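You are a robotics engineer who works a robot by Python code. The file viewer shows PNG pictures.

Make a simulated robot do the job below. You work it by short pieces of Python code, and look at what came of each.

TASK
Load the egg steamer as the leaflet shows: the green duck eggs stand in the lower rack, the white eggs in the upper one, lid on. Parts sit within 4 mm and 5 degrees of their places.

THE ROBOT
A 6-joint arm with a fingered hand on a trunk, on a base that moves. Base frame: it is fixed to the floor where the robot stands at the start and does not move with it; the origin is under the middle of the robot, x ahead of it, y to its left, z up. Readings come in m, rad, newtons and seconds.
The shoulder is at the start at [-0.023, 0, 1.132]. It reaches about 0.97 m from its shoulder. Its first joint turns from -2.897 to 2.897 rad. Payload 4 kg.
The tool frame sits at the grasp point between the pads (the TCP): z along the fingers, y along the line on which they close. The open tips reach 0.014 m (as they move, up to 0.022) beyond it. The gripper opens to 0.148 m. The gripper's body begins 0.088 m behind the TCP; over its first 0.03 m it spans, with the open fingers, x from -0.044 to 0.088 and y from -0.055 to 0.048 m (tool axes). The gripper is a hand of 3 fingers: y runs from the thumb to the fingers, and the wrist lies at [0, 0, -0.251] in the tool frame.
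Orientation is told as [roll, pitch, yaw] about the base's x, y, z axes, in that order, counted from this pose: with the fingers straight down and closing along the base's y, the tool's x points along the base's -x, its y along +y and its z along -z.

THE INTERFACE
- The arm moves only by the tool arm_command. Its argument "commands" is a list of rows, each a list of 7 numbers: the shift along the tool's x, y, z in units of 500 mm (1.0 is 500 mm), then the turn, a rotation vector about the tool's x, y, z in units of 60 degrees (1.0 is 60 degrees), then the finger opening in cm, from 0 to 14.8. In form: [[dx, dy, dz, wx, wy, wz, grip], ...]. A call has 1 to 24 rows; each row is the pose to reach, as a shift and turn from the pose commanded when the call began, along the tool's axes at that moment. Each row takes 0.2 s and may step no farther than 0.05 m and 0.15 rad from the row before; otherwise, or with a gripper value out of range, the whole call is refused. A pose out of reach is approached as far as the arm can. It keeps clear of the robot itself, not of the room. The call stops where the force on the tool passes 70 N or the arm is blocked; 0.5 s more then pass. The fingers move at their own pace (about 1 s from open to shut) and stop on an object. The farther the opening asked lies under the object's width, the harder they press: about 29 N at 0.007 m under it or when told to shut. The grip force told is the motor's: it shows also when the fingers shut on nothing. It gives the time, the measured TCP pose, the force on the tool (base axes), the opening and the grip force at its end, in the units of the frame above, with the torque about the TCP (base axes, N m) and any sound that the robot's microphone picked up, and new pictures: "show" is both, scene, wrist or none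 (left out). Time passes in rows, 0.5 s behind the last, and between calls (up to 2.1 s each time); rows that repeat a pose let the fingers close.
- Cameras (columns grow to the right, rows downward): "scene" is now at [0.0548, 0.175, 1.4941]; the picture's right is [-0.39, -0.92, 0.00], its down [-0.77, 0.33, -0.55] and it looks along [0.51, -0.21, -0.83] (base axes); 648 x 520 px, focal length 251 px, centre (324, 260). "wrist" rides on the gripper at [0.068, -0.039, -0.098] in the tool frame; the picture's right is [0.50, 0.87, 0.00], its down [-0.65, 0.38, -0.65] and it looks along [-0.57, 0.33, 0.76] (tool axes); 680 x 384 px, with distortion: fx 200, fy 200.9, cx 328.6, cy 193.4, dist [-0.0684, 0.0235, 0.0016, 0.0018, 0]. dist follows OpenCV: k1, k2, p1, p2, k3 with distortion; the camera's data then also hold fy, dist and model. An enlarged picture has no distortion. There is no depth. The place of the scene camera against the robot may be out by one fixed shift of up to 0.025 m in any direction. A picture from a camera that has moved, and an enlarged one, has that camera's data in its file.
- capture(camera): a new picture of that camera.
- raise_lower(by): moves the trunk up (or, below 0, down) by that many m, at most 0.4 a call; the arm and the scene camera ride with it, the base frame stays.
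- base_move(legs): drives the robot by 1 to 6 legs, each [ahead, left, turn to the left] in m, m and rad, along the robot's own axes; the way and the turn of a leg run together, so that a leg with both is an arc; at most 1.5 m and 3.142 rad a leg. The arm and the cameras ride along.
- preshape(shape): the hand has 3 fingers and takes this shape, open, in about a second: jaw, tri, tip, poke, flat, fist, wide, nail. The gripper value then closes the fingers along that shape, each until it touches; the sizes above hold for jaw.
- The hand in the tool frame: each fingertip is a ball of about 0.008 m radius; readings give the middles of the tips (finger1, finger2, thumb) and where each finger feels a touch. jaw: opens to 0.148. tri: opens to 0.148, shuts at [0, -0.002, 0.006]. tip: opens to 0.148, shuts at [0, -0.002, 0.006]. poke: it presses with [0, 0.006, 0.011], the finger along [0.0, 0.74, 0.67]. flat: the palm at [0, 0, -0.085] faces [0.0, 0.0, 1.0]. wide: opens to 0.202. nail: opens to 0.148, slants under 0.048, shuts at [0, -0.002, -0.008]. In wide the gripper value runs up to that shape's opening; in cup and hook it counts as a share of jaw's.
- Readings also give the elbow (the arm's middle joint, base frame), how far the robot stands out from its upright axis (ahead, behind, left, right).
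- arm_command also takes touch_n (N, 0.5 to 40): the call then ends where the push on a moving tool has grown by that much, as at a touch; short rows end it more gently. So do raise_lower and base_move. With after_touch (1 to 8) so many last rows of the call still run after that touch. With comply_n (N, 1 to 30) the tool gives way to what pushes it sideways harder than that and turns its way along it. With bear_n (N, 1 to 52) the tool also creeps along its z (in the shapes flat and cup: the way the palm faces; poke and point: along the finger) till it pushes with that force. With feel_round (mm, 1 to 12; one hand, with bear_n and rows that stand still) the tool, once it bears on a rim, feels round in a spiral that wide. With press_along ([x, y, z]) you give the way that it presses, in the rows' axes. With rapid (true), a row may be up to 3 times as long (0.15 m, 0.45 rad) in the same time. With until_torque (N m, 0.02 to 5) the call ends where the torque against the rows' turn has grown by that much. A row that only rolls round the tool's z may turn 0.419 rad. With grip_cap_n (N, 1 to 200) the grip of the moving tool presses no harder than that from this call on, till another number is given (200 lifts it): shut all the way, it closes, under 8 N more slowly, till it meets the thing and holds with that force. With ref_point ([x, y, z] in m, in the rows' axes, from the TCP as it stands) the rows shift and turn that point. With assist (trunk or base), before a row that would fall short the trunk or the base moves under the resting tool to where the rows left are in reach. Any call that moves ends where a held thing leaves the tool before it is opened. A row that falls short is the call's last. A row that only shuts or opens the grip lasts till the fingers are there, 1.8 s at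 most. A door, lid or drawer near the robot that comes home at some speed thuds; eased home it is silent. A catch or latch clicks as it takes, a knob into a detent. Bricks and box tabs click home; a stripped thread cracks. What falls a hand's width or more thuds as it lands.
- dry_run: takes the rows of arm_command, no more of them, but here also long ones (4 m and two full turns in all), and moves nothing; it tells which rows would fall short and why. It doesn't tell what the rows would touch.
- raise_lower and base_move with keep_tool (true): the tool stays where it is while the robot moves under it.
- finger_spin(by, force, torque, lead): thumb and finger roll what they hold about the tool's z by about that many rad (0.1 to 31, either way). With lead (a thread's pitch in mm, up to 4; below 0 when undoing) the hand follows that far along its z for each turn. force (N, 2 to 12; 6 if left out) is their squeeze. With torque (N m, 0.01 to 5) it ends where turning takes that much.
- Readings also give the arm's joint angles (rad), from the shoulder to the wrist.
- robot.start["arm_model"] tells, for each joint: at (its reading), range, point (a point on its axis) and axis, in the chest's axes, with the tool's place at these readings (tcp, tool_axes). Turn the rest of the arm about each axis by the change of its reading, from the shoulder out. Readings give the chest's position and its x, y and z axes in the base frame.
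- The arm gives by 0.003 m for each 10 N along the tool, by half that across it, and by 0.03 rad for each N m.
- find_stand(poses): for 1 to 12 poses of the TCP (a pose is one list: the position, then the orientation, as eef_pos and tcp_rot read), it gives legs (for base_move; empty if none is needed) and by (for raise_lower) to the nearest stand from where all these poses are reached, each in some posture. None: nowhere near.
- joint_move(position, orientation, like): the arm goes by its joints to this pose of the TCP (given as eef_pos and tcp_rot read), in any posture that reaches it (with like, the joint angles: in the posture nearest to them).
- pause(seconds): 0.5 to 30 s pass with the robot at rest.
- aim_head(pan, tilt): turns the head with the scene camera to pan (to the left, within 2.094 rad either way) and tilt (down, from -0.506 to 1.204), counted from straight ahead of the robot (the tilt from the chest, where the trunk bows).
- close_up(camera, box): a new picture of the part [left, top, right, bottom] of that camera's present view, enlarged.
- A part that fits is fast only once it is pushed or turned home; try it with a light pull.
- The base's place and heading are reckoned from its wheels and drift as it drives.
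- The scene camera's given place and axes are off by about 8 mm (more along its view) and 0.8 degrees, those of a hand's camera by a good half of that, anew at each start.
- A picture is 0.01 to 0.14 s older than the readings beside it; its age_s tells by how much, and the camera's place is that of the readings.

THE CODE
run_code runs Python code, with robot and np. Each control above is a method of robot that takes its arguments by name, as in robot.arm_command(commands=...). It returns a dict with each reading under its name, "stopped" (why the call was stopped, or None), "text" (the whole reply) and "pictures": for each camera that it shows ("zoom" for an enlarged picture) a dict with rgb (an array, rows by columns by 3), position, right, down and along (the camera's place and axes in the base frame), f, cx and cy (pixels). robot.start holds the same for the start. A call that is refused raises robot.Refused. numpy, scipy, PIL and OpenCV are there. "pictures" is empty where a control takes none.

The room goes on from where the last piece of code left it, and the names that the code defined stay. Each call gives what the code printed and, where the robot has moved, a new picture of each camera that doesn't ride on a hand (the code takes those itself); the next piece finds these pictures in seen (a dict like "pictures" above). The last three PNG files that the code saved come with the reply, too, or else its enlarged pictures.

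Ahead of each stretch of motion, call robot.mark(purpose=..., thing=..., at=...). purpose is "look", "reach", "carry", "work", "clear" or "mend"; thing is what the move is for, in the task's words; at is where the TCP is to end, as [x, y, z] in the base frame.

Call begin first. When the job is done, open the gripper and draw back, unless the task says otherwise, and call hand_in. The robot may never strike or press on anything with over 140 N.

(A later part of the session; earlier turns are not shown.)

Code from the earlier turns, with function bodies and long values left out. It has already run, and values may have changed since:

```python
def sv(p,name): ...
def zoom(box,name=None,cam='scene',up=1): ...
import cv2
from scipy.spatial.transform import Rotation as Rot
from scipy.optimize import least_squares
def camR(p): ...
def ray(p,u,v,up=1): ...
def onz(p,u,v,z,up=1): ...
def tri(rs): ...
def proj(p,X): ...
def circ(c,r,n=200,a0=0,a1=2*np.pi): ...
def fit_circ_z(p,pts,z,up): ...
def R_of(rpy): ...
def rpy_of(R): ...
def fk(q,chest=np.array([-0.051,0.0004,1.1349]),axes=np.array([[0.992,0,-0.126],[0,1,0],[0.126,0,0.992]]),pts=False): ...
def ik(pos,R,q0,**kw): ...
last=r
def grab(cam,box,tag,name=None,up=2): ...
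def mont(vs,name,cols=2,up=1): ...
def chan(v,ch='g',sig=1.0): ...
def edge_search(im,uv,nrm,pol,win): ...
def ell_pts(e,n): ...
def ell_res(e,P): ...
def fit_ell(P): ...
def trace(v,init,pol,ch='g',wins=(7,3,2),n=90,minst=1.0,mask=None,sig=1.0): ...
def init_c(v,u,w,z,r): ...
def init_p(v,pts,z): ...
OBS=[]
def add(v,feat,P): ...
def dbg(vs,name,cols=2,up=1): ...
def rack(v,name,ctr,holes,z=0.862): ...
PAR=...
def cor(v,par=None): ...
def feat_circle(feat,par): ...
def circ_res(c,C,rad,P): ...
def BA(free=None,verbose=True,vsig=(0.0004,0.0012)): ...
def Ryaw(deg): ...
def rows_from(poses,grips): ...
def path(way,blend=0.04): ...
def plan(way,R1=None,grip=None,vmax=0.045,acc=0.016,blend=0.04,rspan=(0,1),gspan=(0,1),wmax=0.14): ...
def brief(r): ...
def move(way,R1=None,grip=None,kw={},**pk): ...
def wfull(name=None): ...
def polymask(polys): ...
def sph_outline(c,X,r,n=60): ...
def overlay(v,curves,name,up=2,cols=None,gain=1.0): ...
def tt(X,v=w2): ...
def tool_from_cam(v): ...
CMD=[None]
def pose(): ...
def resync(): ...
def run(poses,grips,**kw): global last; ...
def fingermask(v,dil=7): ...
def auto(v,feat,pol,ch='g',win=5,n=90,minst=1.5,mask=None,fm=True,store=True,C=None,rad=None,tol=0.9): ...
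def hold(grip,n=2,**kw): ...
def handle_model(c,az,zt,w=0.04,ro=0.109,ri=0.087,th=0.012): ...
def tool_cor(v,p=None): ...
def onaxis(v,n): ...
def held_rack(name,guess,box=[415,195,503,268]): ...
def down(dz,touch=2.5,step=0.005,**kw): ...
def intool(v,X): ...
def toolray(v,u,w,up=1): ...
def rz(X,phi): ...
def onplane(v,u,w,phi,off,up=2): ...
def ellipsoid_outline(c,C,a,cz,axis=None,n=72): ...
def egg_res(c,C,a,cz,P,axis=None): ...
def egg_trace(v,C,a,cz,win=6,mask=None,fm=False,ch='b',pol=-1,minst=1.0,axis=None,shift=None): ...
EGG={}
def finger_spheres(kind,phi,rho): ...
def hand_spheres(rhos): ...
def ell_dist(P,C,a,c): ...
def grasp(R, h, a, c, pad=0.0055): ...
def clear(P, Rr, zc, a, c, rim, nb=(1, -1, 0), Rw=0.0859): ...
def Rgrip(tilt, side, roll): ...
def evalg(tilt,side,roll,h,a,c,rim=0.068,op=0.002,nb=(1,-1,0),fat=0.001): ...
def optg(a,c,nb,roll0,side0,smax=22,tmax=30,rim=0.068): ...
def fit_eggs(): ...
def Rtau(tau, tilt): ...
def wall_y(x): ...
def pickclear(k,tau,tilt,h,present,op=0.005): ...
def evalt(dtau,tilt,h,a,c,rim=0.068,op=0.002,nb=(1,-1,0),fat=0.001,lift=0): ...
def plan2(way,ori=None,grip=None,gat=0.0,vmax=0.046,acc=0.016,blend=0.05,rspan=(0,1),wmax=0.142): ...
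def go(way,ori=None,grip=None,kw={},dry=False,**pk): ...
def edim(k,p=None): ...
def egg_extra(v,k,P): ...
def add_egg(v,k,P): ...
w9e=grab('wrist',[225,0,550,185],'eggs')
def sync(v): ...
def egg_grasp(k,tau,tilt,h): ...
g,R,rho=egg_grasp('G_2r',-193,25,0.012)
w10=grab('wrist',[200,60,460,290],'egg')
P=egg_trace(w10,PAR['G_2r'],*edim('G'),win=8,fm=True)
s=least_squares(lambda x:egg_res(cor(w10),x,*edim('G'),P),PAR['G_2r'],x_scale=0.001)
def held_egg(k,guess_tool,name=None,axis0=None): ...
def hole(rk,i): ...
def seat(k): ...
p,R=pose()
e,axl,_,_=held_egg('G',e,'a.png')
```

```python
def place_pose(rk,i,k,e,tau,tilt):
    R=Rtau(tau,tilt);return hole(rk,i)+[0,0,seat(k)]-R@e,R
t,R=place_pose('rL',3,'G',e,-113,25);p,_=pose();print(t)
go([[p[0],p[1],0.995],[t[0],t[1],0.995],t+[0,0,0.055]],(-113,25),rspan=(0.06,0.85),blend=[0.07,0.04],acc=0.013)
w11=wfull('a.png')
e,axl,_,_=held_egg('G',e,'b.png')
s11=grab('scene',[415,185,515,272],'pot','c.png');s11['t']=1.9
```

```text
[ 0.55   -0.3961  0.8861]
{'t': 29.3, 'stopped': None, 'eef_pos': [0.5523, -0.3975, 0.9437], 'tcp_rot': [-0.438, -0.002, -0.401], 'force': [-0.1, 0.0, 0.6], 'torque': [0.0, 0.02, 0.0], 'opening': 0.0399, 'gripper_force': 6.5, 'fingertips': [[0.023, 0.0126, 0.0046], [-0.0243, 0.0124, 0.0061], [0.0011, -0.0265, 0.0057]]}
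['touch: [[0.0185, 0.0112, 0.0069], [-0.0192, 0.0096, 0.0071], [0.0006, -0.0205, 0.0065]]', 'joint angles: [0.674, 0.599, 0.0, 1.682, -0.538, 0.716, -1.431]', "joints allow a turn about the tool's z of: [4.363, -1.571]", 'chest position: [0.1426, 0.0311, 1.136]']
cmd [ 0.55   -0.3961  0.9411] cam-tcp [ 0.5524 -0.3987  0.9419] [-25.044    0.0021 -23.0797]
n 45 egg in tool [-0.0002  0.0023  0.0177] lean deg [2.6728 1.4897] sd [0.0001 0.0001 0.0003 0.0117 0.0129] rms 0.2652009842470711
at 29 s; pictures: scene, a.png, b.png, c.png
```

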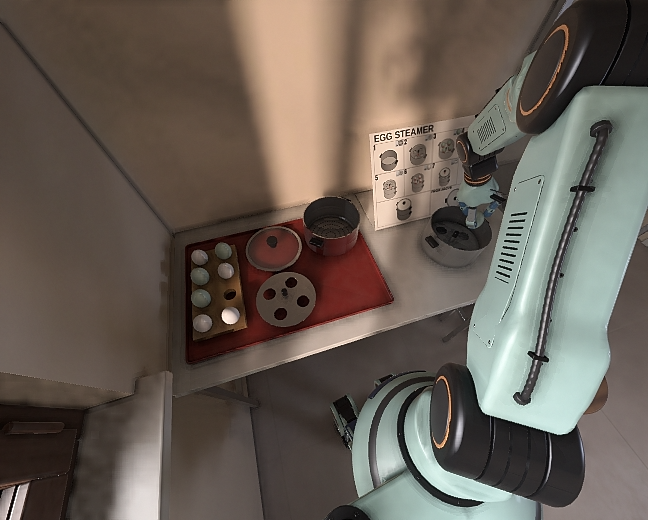

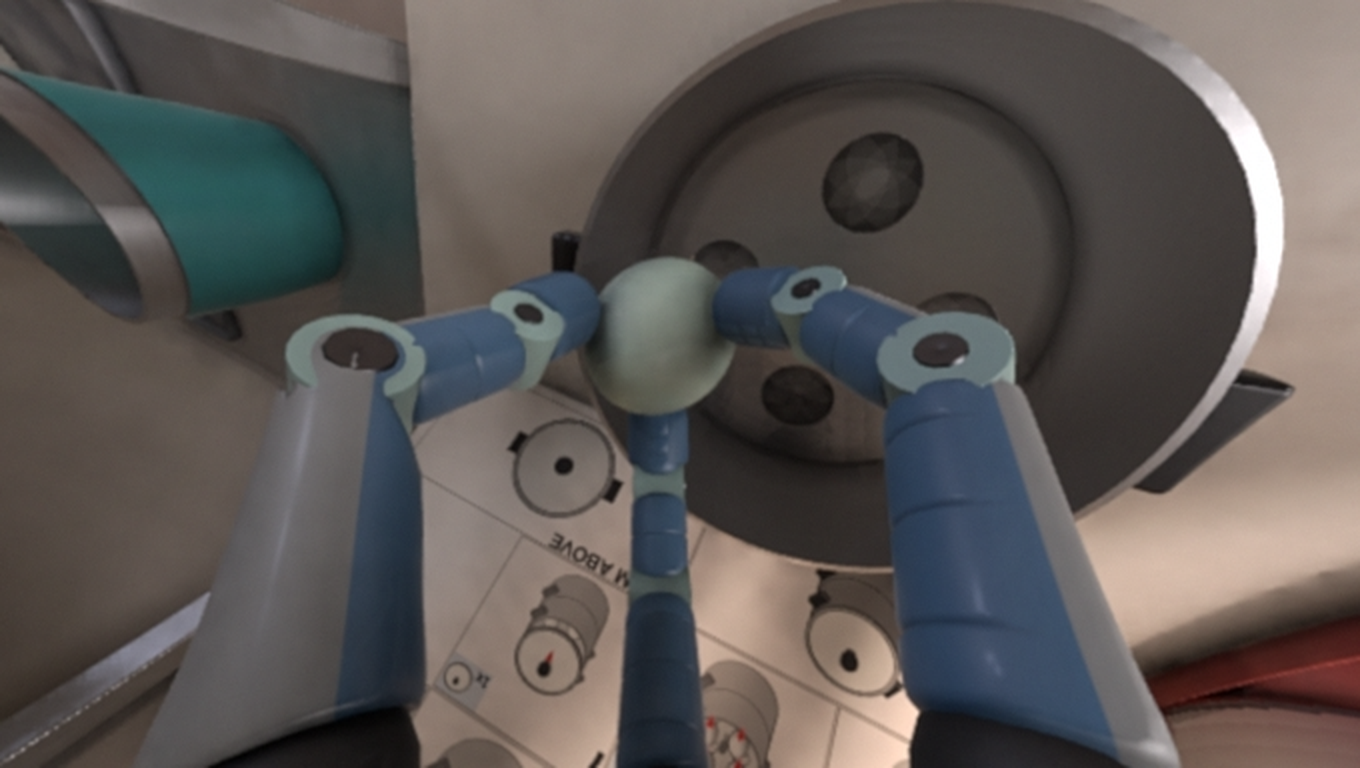

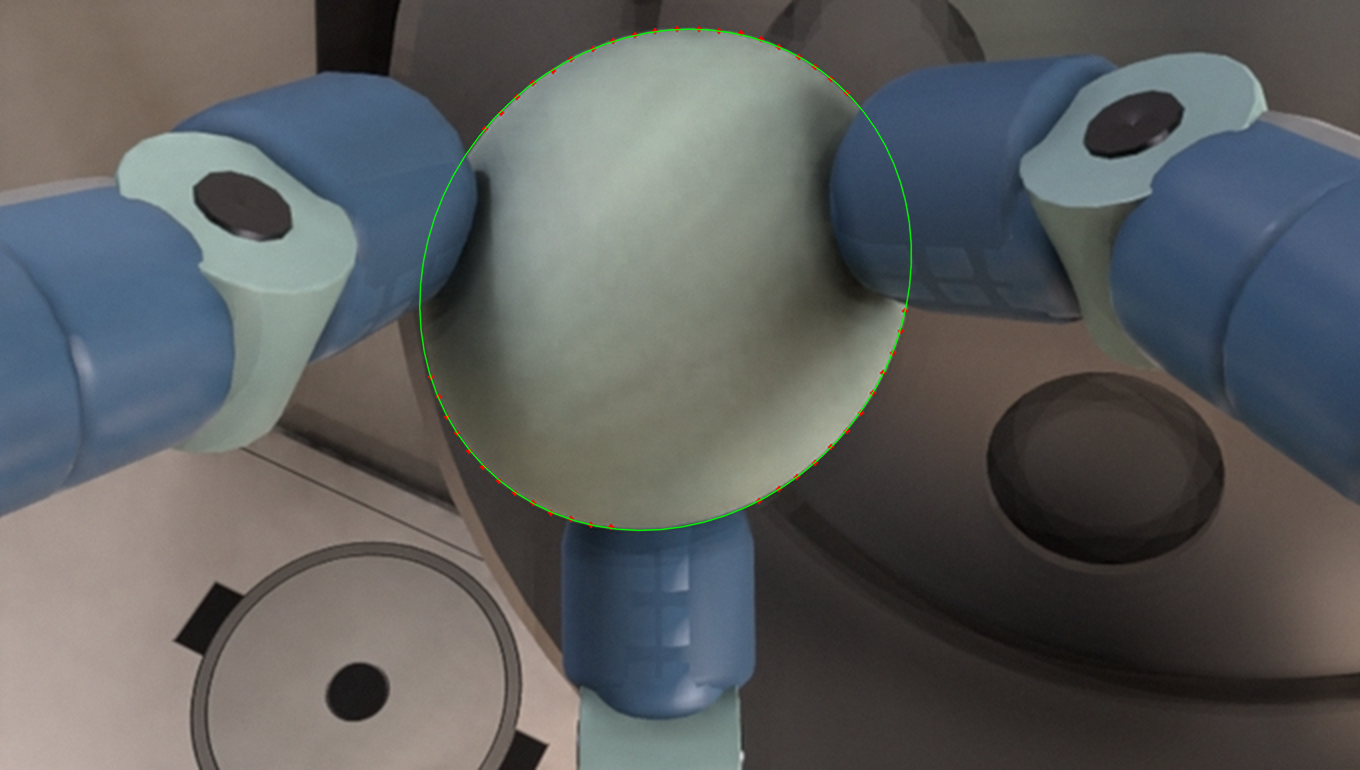

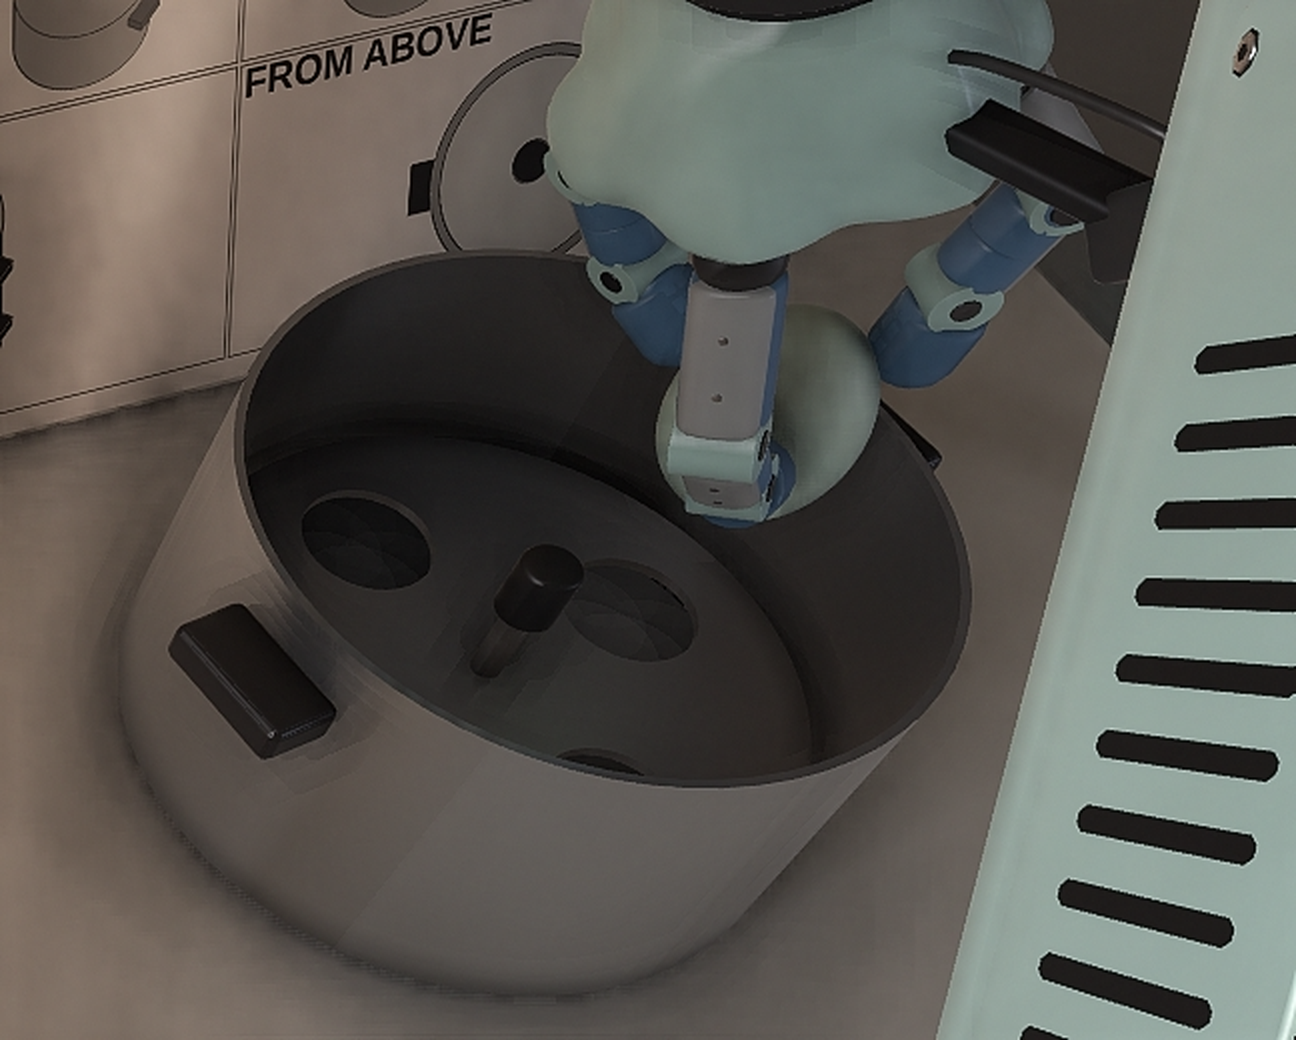

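```python
def trace_holes(v,rk,which=range(4),win=6,minst=0.5,mask=None):
    for i in which:
        C,rad=feat_circle((rk,'h%d'%i),PAR);c=cor(v);uc=proj(c,C)[0]
        far=proj(c,C+0.01*np.r_[(C-c['position'])[:2]/np.linalg.norm((C-c['position'])[:2]),0])[0]-uc;far/=np.linalg.norm(far)
        m=lambda P:(((P-uc)@far)/np.linalg.norm(P-uc,axis=1)<0.35)&(mask(P) if mask else True)
        auto(v,(rk,'h%d'%i),1,'l',n=48,win=win,minst=minst,mask=m)
w11h=grab('wrist',[320,30,540,240],'rack');w11p=grab('wrist',[280,0,660,300],'pot')
trace_holes(w11h,'rL')
auto(w11p,('pot','rim'),1,'r',n=160,win=4,minst=0.6)
dbg([w11h,w11p],'a.png')
PAR['vw_%.1f'%w11h['t']]=np.zeros(6)
BA(free=['vw_%.1f'%w11h['t'],'rL','vw_16.2'],vsig=(0.0012,0.003),verbose=2);print(np.degrees(PAR['rL'][3]),PAR['rL'][:3]-PAR['pot'])
e,axl,we,Pe=held_egg('G',e)
t0,R0=tool_cor(we);Ps=egg_trace(s11,t0+R0@e,*edim('G'),win=5,pol=-1,ch='g',fm=False,minst=0.6,mask=lambda P:((P[:,0]>398)&(P[:,1]>192))|(P[:,0]<338)|((P[:,0]>398)&(P[:,1]<165)))
def ax(x): v=np.array([x[3],x[4],1.]);return v/np.linalg.norm(v)
s=least_squares(lambda x:np.r_[egg_res(cor(we),x[:3],*edim('G'),Pe,ax(x)),egg_res(cor(s11),x[:3]+x[5:],*edim('G'),Ps,ax(x)),x[5:]/0.002],np.r_[t0+R0@e,0,0,0,0,0],x_scale=[0.001]*3+[0.03]*2+[0.001]*3,loss='cauchy')
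print(len(Ps),s.x[:3],np.degrees(s.x[3:5]),s.x[5:]);print('hole',hole('rL',3))
s=least_squares(lambda x:np.r_[egg_res(cor(s11),x[:3],*edim('G'),Ps,ax(x)),(x[:3]-t0-R0@e)/0.002,x[3:]/0.1],np.r_[t0+R0@e,0,0],x_scale=[0.001]*3+[0.03]*2,loss='cauchy');print(np.degrees(s.x[3:]),np.degrees(np.sqrt(np.diag(np.linalg.inv(s.jac.T@s.jac)))[3:]))
dbg([s11],'b.png',cols=1,up=2)
```

```text
('rL', 'h0') 26 shift mm [ 0.7 -0.7 -0.2]
('rL', 'h1') 14 shift mm [ 0.4 -0.9 -0.1]
('rL', 'h2') 31 shift mm [ 0.6 -1.1  0. ]
('rL', 'h3') 15 shift mm [ 0.8 -0.9 -0.1]
('pot', 'rim') 108 shift mm [ 1.2 -3.2 -1. ]
vw_29.3 [-0.0015  0.0031  0.0017 -0.0004  0.0018 -0.0032] +- [0.0004 0.0005 0.0002 0.0026 0.0026 0.0029]
rL [ 0.546  -0.3499  0.8516  0.0148] +- [0.0001 0.0001 0.0002 0.0028]
vw_16.2 [-0.0009  0.0015  0.0024 -0.0012  0.0015  0.0004] +- [0.0005 0.0005 0.0004 0.0031 0.0034 0.0025]
cost 233.76725210106827 [0.29, 0.24, 0.19, 0.34, 0.26, 1.0, 0.3, 0.44, 0.31, 0.25, 0.27, 1.65, 0.19, 0.32, 0.32, 0.22, 0.15, 0.17, 0.17, 0.29, 1.08, 0.31, 0.31, 0.34, 0.43, 0.25, 0.52, 1.09, 0.09, 0.35, 0.22, 0.16, 0.25, 0.41, 0.2, 0.27, 0.32, 0.17, 0.28, 0.21, 0.11, 0.67, 0.22, 0.31, 0.44, 0.13, 0.27, 0.23, 0.47, 0.29, 0.22, 0.35, 0.2, 0.37, 0.57, 0.25, 0.34, 0.2, 0.2, 0.44, 0.28, 0.13, 0.29, 0.25, 0.33, 0.5, 0.1, 0.77, 1.47]
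0.8491398439428152 [-0.0016  0.0019 -0.0652]
n 45 egg in tool [-0.0002  0.0024  0.0178] lean deg [2.8735 1.5008] sd [0.0001 0.0001 0.0003 0.0121 0.0133] rms 0.2956107472703301
34 [ 0.5487 -0.4009  0.9264] [3.0429 1.9895] [ 0.0003 -0.0002 -0.0007]
hole [ 0.5467 -0.399   0.8516]
[-3.3827  9.7728] [1.6415 1.3538]
at 29 s; pictures: a.png, b.png
```

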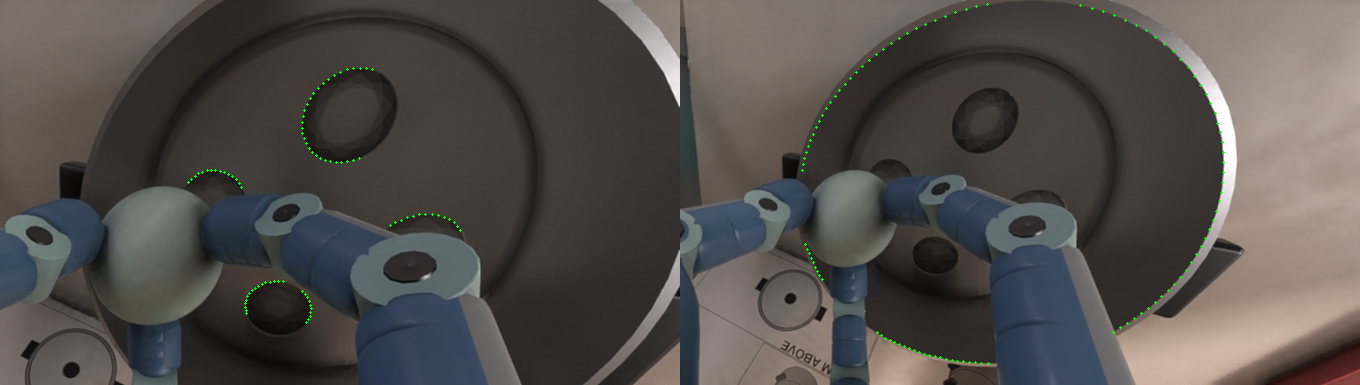

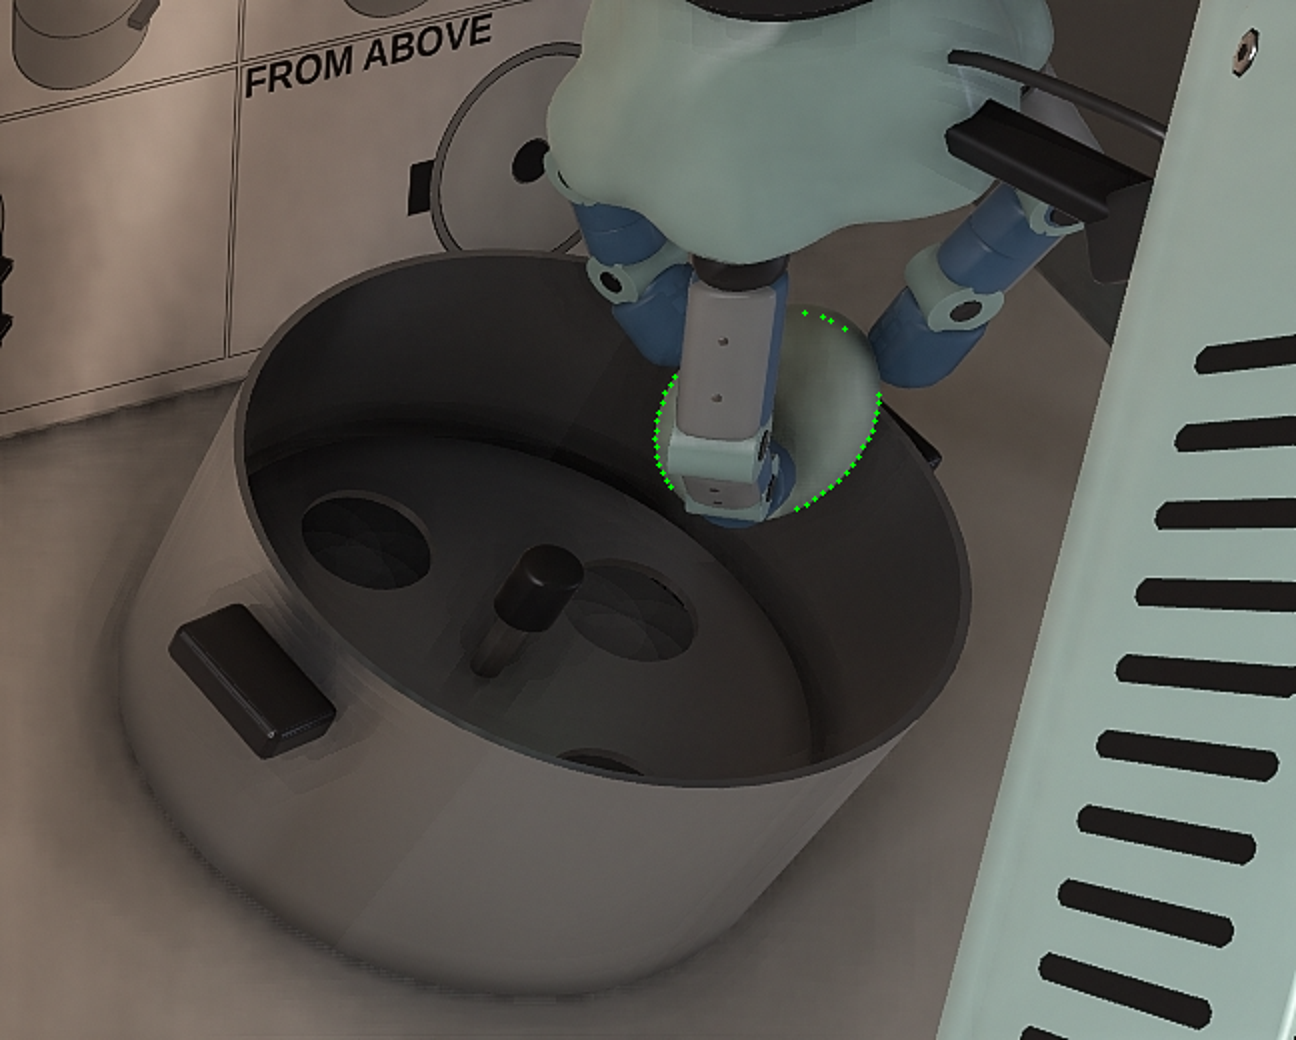

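```python
def lean_fit(v,k,P,C):
    s=least_squares(lambda x:np.r_[egg_res(cor(v),x[:3],*edim(k),P,ax(x)),x[3:]/0.2],np.r_[C,0,0],x_scale=[0.001]*3+[0.03]*2,loss='cauchy')
    return s.x[:3],np.degrees(s.x[3:]),np.degrees(np.sqrt(np.diag(np.linalg.inv(s.jac.T@s.jac)))[3:])
print('standing, wrist',lean_fit(w10,'G',P,PAR['G_2r']))
for k in ['G_2r','W_nr','G_2l','G_3l']:
    print(k,lean_fit(w9e,k,egg_trace(w9e,PAR[k],*edim(k),win=4),PAR[k]))
```

```text
standing, wrist (array([0.6406, 0.3449, 0.8602]), array([-0.5082, -0.8332]), array([0.8762, 1.0204]))
G_2r (array([0.6408, 0.3438, 0.861 ]), array([-0.1495, -0.4406]), array([1.1069, 1.1559]))
W_nr (array([0.5695, 0.3509, 0.8575]), array([0.7448, 0.1559]), array([1.2989, 1.097 ]))
G_2l (array([0.6478, 0.4152, 0.8608]), array([-0.1679, -0.2093]), array([1.5136, 1.7001]))
G_3l (array([0.7192, 0.4081, 0.8608]), array([-0.0028, -0.366 ]), array([1.1009, 1.0475]))
at 29 s; pictures: none, as the robot has not moved
```

```python
def right_up(R0,axl,gain=0.85):
    v=R0@axl;w=np.cross(v,[0,0,1.]);return Rot.from_rotvec(w*gain).as_matrix()@R0
def seat_egg(v,rk,i,k,e,axl,above=0.005):
    t0,R0=tool_cor(v);CMD[0]=(t0,R0);R1=right_up(R0,axl);t1=hole(rk,i)+[0,0,seat(k)]-R1@e
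    print('shift',np.round((t1-t0)*1000,1))
    move([t1+[0,0,0.6*(t0[2]-t1[2])],t1+[0,0,above]],R1,None,blend=0.012,acc=0.007,vmax=0.016,rspan=(0,0.6))
    if last['stopped'] or np.linalg.norm(last['force'])>3.5: print('CONTACT EARLY');return t1
    down(above+0.006,2.5,0.0022)
    return t1
t1=seat_egg(w11h,'rL',3,'G',e,axl);print('expected',t1)
w12=wfull('a.png')
e2,axl2,we2,_=held_egg('G',e,'b.png')
```

```text
shift [ -2.7   1.5 -54.9]
{'t': 30.7, 'stopped': None, 'eef_pos': [0.5495, -0.3964, 0.8919], 'tcp_rot': [-0.405, -0.036, -0.396], 'force': [-0.3, -0.4, -1.1], 'torque': [0.0, -0.06, -0.02], 'opening': 0.0399, 'gripper_force': 6.8, 'fingertips': [[0.023, 0.0126, 0.0046], [-0.0243, 0.0124, 0.0061], [0.0011, -0.0265, 0.0057]]}
['touch: [[0.0181, 0.0114, 0.0066], [-0.0193, 0.0095, 0.0079], [0.0003, -0.0206, 0.0062]]', 'joint angles: [0.688, 0.668, 0.0, 1.726, -0.565, 0.576, -1.379]', "joints allow a turn about the tool's z of: [4.363, -1.571]", 'chest position: [0.1426, 0.0312, 1.136]']
cmd [ 0.5479 -0.3943  0.8936] cam-tcp [ 0.5487 -0.3962  0.8916] [-23.0448  -1.8827 -22.6796]
{'t': 32.2, 'stopped': "stopped in row 5: the force on the tool changed by as much as was asked; the commanded pose now lies on the row's line, as far along as the tool got", 'eef_pos': [0.5496, -0.395, 0.8864], 'tcp_rot': [-0.405, -0.036, -0.396], 'force': [-0.5, 0.6, 0.7], 'torque': [-0.02, 0.03, 0.03], 'opening': 0.04, 'gripper_force': 7.3, 'fingertips': [[0.0229, 0.0118, 0.0052], [-0.0243, 0.0124, 0.0061], [0.0011, -0.0265, 0.0057]]}
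['touch: [[0.0181, 0.01, 0.0076], [-0.0204, 0.0113, 0.008], [0.0007, -0.0222, 0.0054]]', 'joint angles: [0.684, 0.679, 0.0, 1.726, -0.574, 0.567, -1.367]', "joints allow a turn about the tool's z of: [4.363, -1.571]", 'chest position: [0.1426, 0.0314, 1.136]', "stopped in row 5: the force on the tool changed by as much as was asked; the commanded pose now lies on the row's line, as far along as the tool got"]
cmd [ 0.55   -0.3951  0.8866] cam-tcp [ 0.5505 -0.3952  0.8867] [-23.0826  -1.9185 -22.6304]
expected [ 0.5479 -0.3943  0.8886]
n 39 egg in tool [-0.0005  0.0021  0.0181] lean deg [0.7416 0.3724] sd [0.0001 0.0001 0.0003 0.0134 0.0131] rms 0.2567327681133169
at 32 s; pictures: scene, a.png, b.png
```

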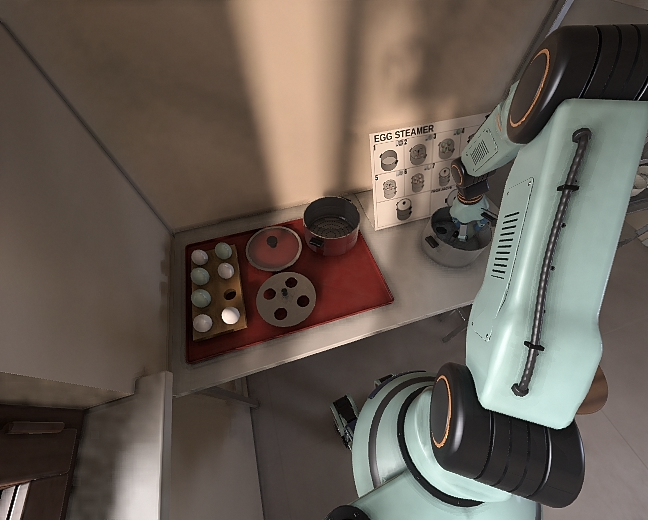

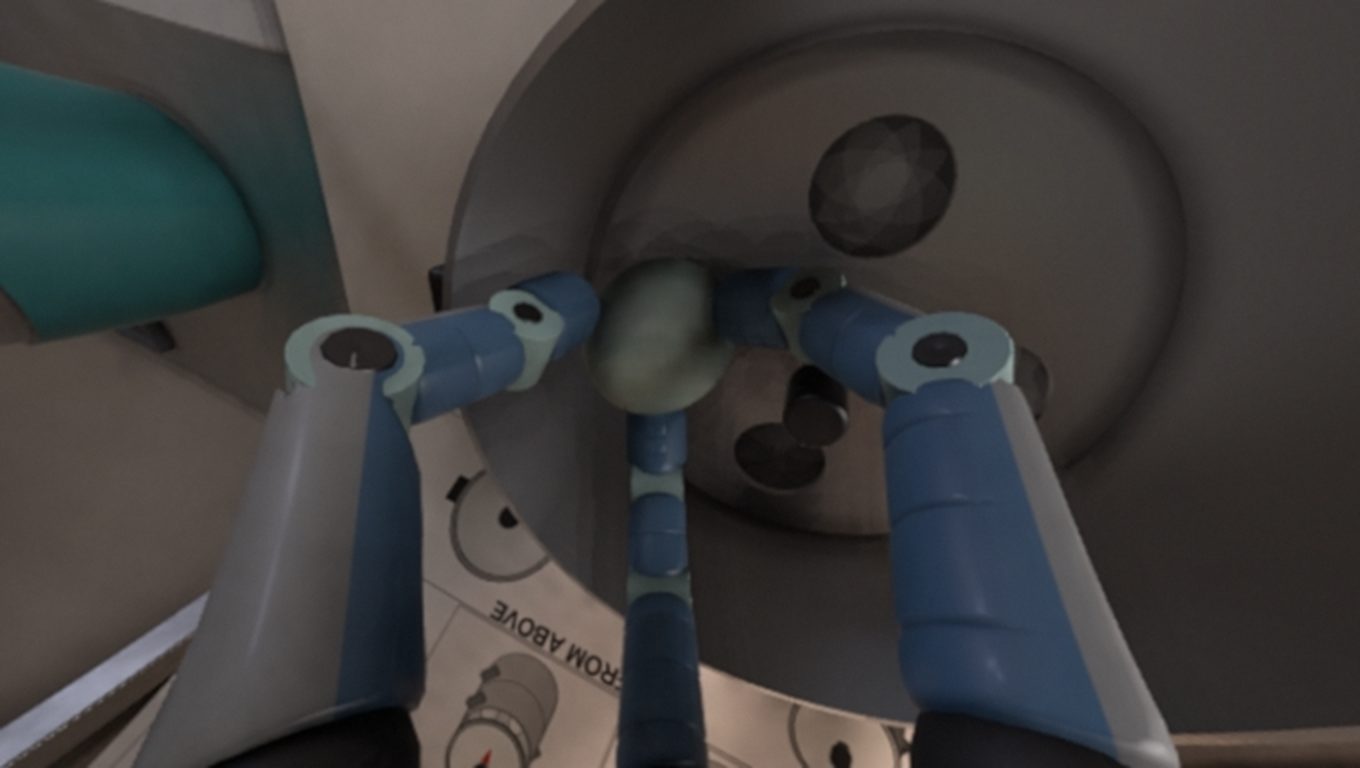

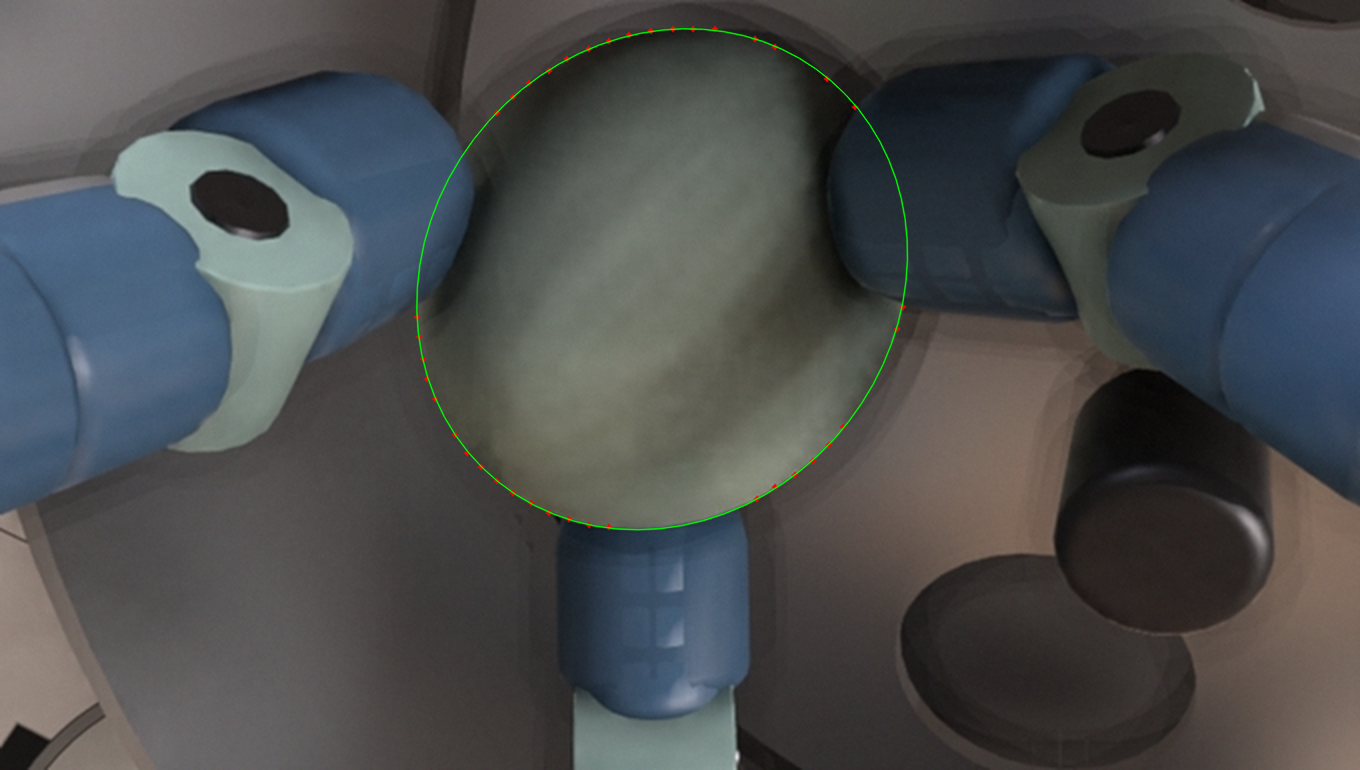

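```python
def check_seat(rk,i,k,e,which):
    v=grab('wrist',[330,30,560,270],'rack');c=cor(v);out=[]
    for j in which:
        C,rad=feat_circle((rk,'h%d'%j),PAR);n0=len(OBS);trace_holes(v,rk,[j],win=8)
    key='vw_%.1f'%v['t'];PAR[key]=np.zeros(6)
    BA(free=[key],vsig=(0.0015,0.003),verbose=False)
    t0,R0=tool_cor(v);print('egg - seat mm',np.round((t0+R0@e-hole(rk,i)-[0,0,seat(k)])*1000,1),PAR[key]);return v
v=check_seat('rL',3,'G',e2,[0,2]);dbg([v],'a.png',cols=1,up=2)
p,_=pose();robot.mark(purpose='clear',thing='green duck egg',at=[float(p[0]),float(p[1]),0.98])
hold(4.7,1)
e3,axl3,_,_=held_egg('G',e2,'b.png')
```

```text
('rL', 'h0') 24 shift mm [ 1.1 -1.3 -0.6]
('rL', 'h2') 31 shift mm [ 2.4 -2.  -0.3]
egg - seat mm [-0.  -0.  -0.6] [-0.0026  0.0017  0.0015  0.0009  0.0005 -0.0064]
{'t': 33.3, 'stopped': None, 'eef_pos': [0.5496, -0.3953, 0.8861], 'tcp_rot': [-0.405, -0.036, -0.396], 'force': [0.1, 0.4, 0.0], 'torque': [0.02, 0.02, 0.0], 'opening': 0.0474, 'gripper_force': 0.1, 'fingertips': [[0.0273, 0.0151, 0.0062], [-0.0279, 0.0157, 0.0057], [-0.0003, -0.0302, 0.0055]]}
['mean force: [-0.3, 0.38, 0.74]', 'joint angles: [0.686, 0.679, 0.0, 1.724, -0.574, 0.567, -1.365]', "joints allow a turn about the tool's z of: [4.363, -1.571]", 'chest position: [0.1426, 0.0313, 1.136]']
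cmd [ 0.55   -0.3951  0.8866] cam-tcp [ 0.5505 -0.3955  0.8866] [-23.0781  -1.9361 -22.6527]
n 49 egg in tool [-0.0004  0.0022  0.0176] lean deg [0.5648 0.5306] sd [0.0001 0.0001 0.0002 0.0113 0.0109] rms 0.31641858778215953
at 33 s; pictures: scene, a.png, b.png
```

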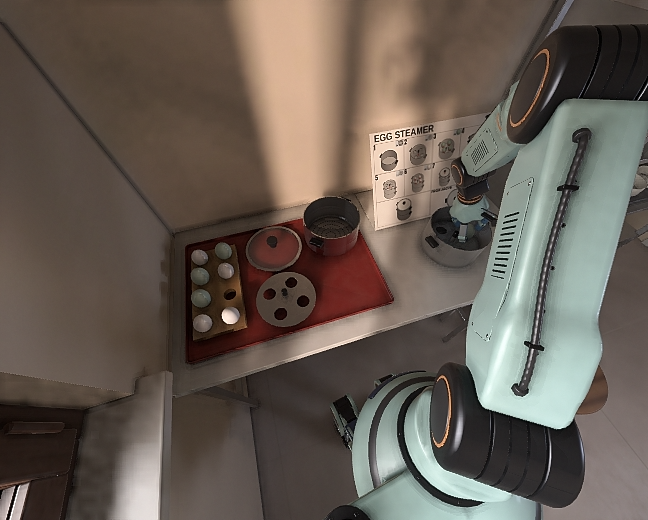

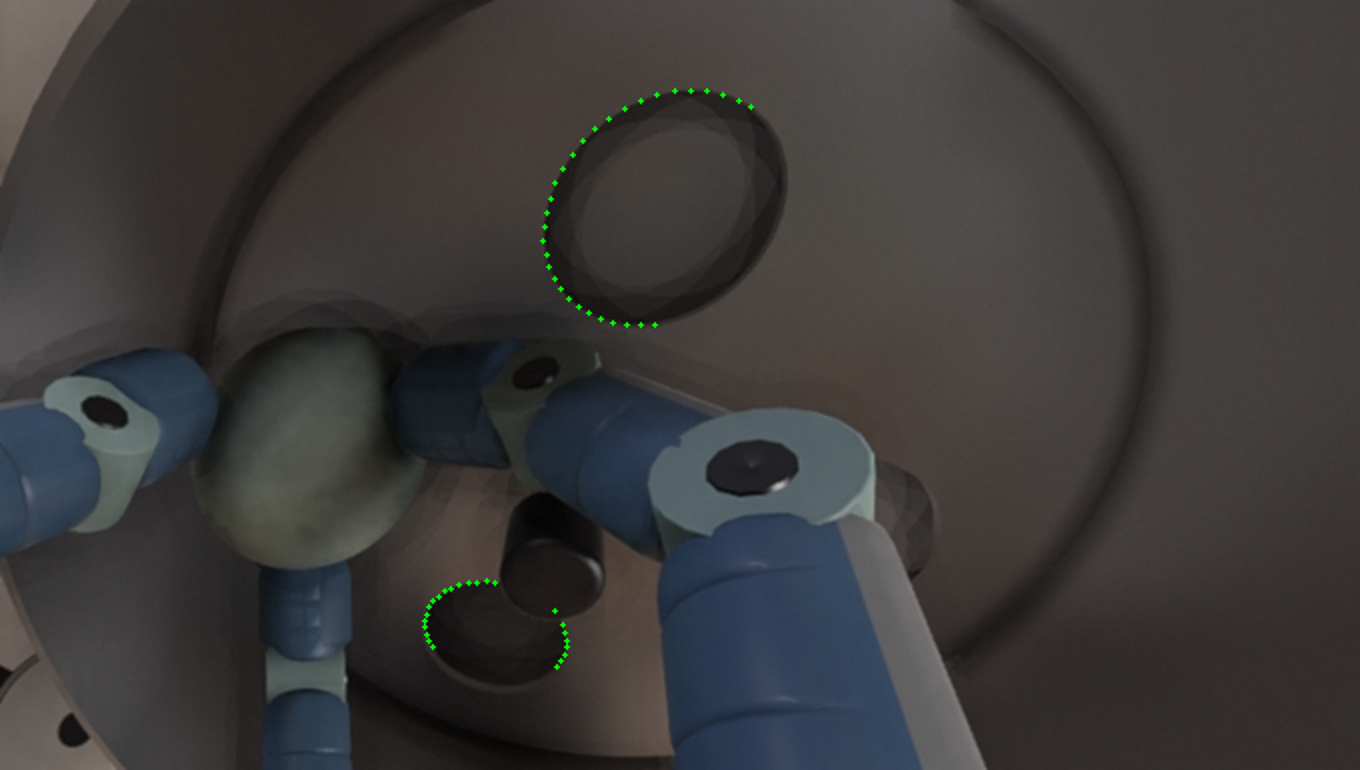

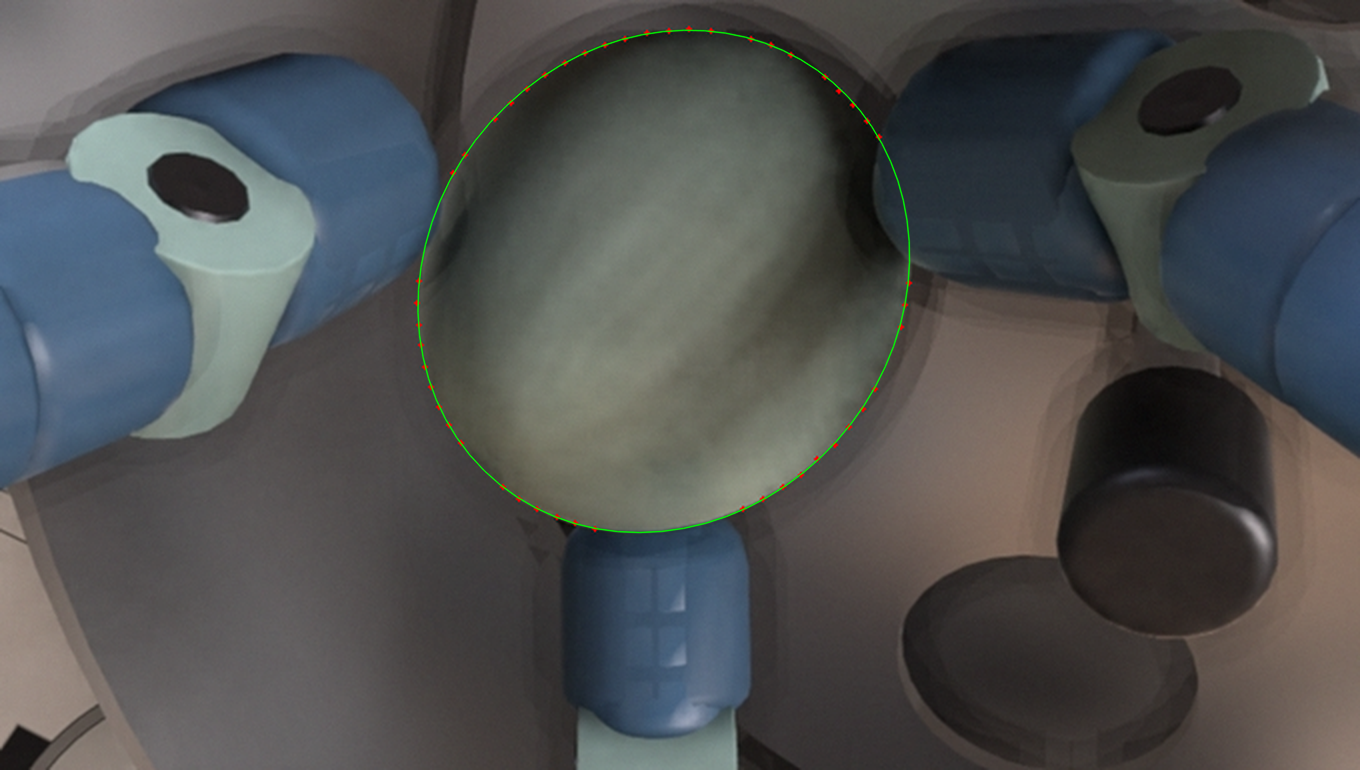

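```python
for k in EGG: EGG[k]=np.r_[PAR[k],edim(k)]
present=[k for k in EGG if k!='G_2r']
def reach_egg(k,tau,tilt,h,zt,grip,dry=False):
    g,R,rho=egg_grasp(k,tau,tilt,h);print('pick clearance',pickclear(k,tau,tilt,h,present)[:2])
    hov=g-R[:,2]*0.05;p,_=pose()
    way=[[p[0],p[1],zt],[hov[0],hov[1]-0.035,0.985 if zt<1.02 else 1.0],hov]
    if zt>1.02: way.insert(1,[p[0]+(hov[0]-p[0])*0.25,p[1]+0.19,zt])
    if not dry: robot.mark(purpose='reach',thing=('green duck egg' if k[0]=='G' else 'white egg'),at=[float(x) for x in g])
    go(way,(tau,tilt),grip,gat=0.12,rspan=(0.085,0.95),blend=0.045,dry=dry)
reach_egg('G_4r',-238,26.5,0.012,0.99,5.2,dry=True)
```

```text
pick clearance (np.float64(0.03129787789856881), np.float64(0.09410528943912073))
22 every row is in reach
fingertips at the last pose, as now bent (base frame): [[0.829, 0.31, 0.914], [0.783, 0.281, 0.914], [0.784, 0.33, 0.936]]
at 33 s; pictures: scene
```

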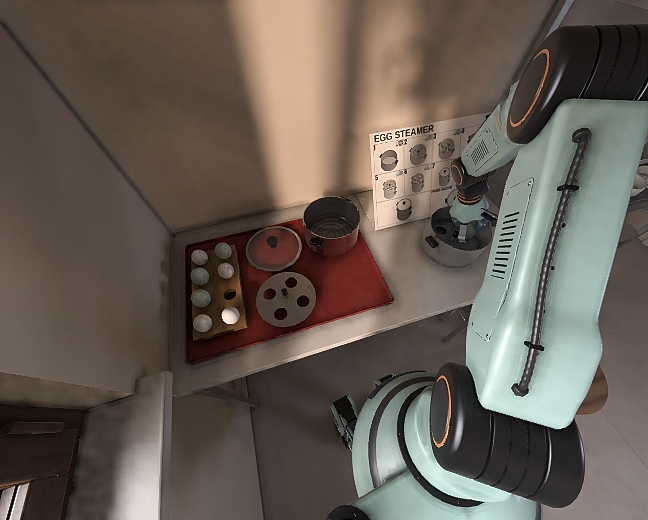

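```python
def locate_egg(k,name=None):
    w=grab('wrist',[270,80,400,200],'egg');P=egg_trace(w,PAR[k],*edim(k),win=14,fm=True)
    s=least_squares(lambda x:np.r_[egg_res(cor(w),x,*edim(k),P),(x[2]-PAR[k][2])/0.0015],PAR[k],x_scale=0.001,loss='cauchy')
    print(k,len(P),'seen - model mm',np.round((s.x-PAR[k])*1000,1),'rms',round(float(np.sqrt(np.mean(s.fun**2))),2))
    t,R=tool_cor(w);CMD[0]=(t-(s.x-PAR[k]),CMD[0][1])
    if name: overlay(w,[ellipsoid_outline(cor(w),s.x,*edim(k))],name)
    return len(P)>40 and np.linalg.norm(s.x-PAR[k])<0.006
reach_egg('G_4r',-238,26.5,0.012,0.99,5.2)
wfull('a.png');print(locate_egg('G_4r','b.png'))
sx=grab('scene',[415,200,500,272],'pot');sx['t']=1.9;c=cor(sx)
overlay(sx,[proj(c,circ(*feat_circle(f,PAR))) for f in [('pot','rim'),('rL','h0')]]+[ellipsoid_outline(c,hole('rL',3)+[0,0,seat('G')],*edim('G'))],'c.png',gain=2)
```

```text
pick clearance (np.float64(0.03129787789856881), np.float64(0.09410528943912073))
{'t': 38.2, 'stopped': None, 'eef_pos': [0.8003, 0.3052, 0.9258], 'tcp_rot': [-0.468, 0.0, -2.586], 'force': [0.5, 0.1, 1.1], 'torque': [0.01, 0.05, -0.01], 'opening': 0.0514, 'gripper_force': 0.0, 'fingertips': [[0.0286, 0.0167, 0.0066], [-0.0283, 0.0174, 0.0058], [-0.0004, -0.0345, 0.0063]]}
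['joint angles: [-0.255, 1.138, 0.0, 0.595, 0.417, 1.445, 1.183]', "joints allow a turn about the tool's z of: [1.745, -4.189]", 'chest position: [0.1426, 0.0312, 1.136]']
cmd [0.7982 0.3062 0.9223] cam-tcp [0.8001 0.3062 0.9244] [ -26.8559    0.1398 -148.0931]
G_4r 72 seen - model mm [ 1.2  1.1 -1.2] rms 0.23
True
at 38 s; pictures: scene, a.png, b.png, c.png
```

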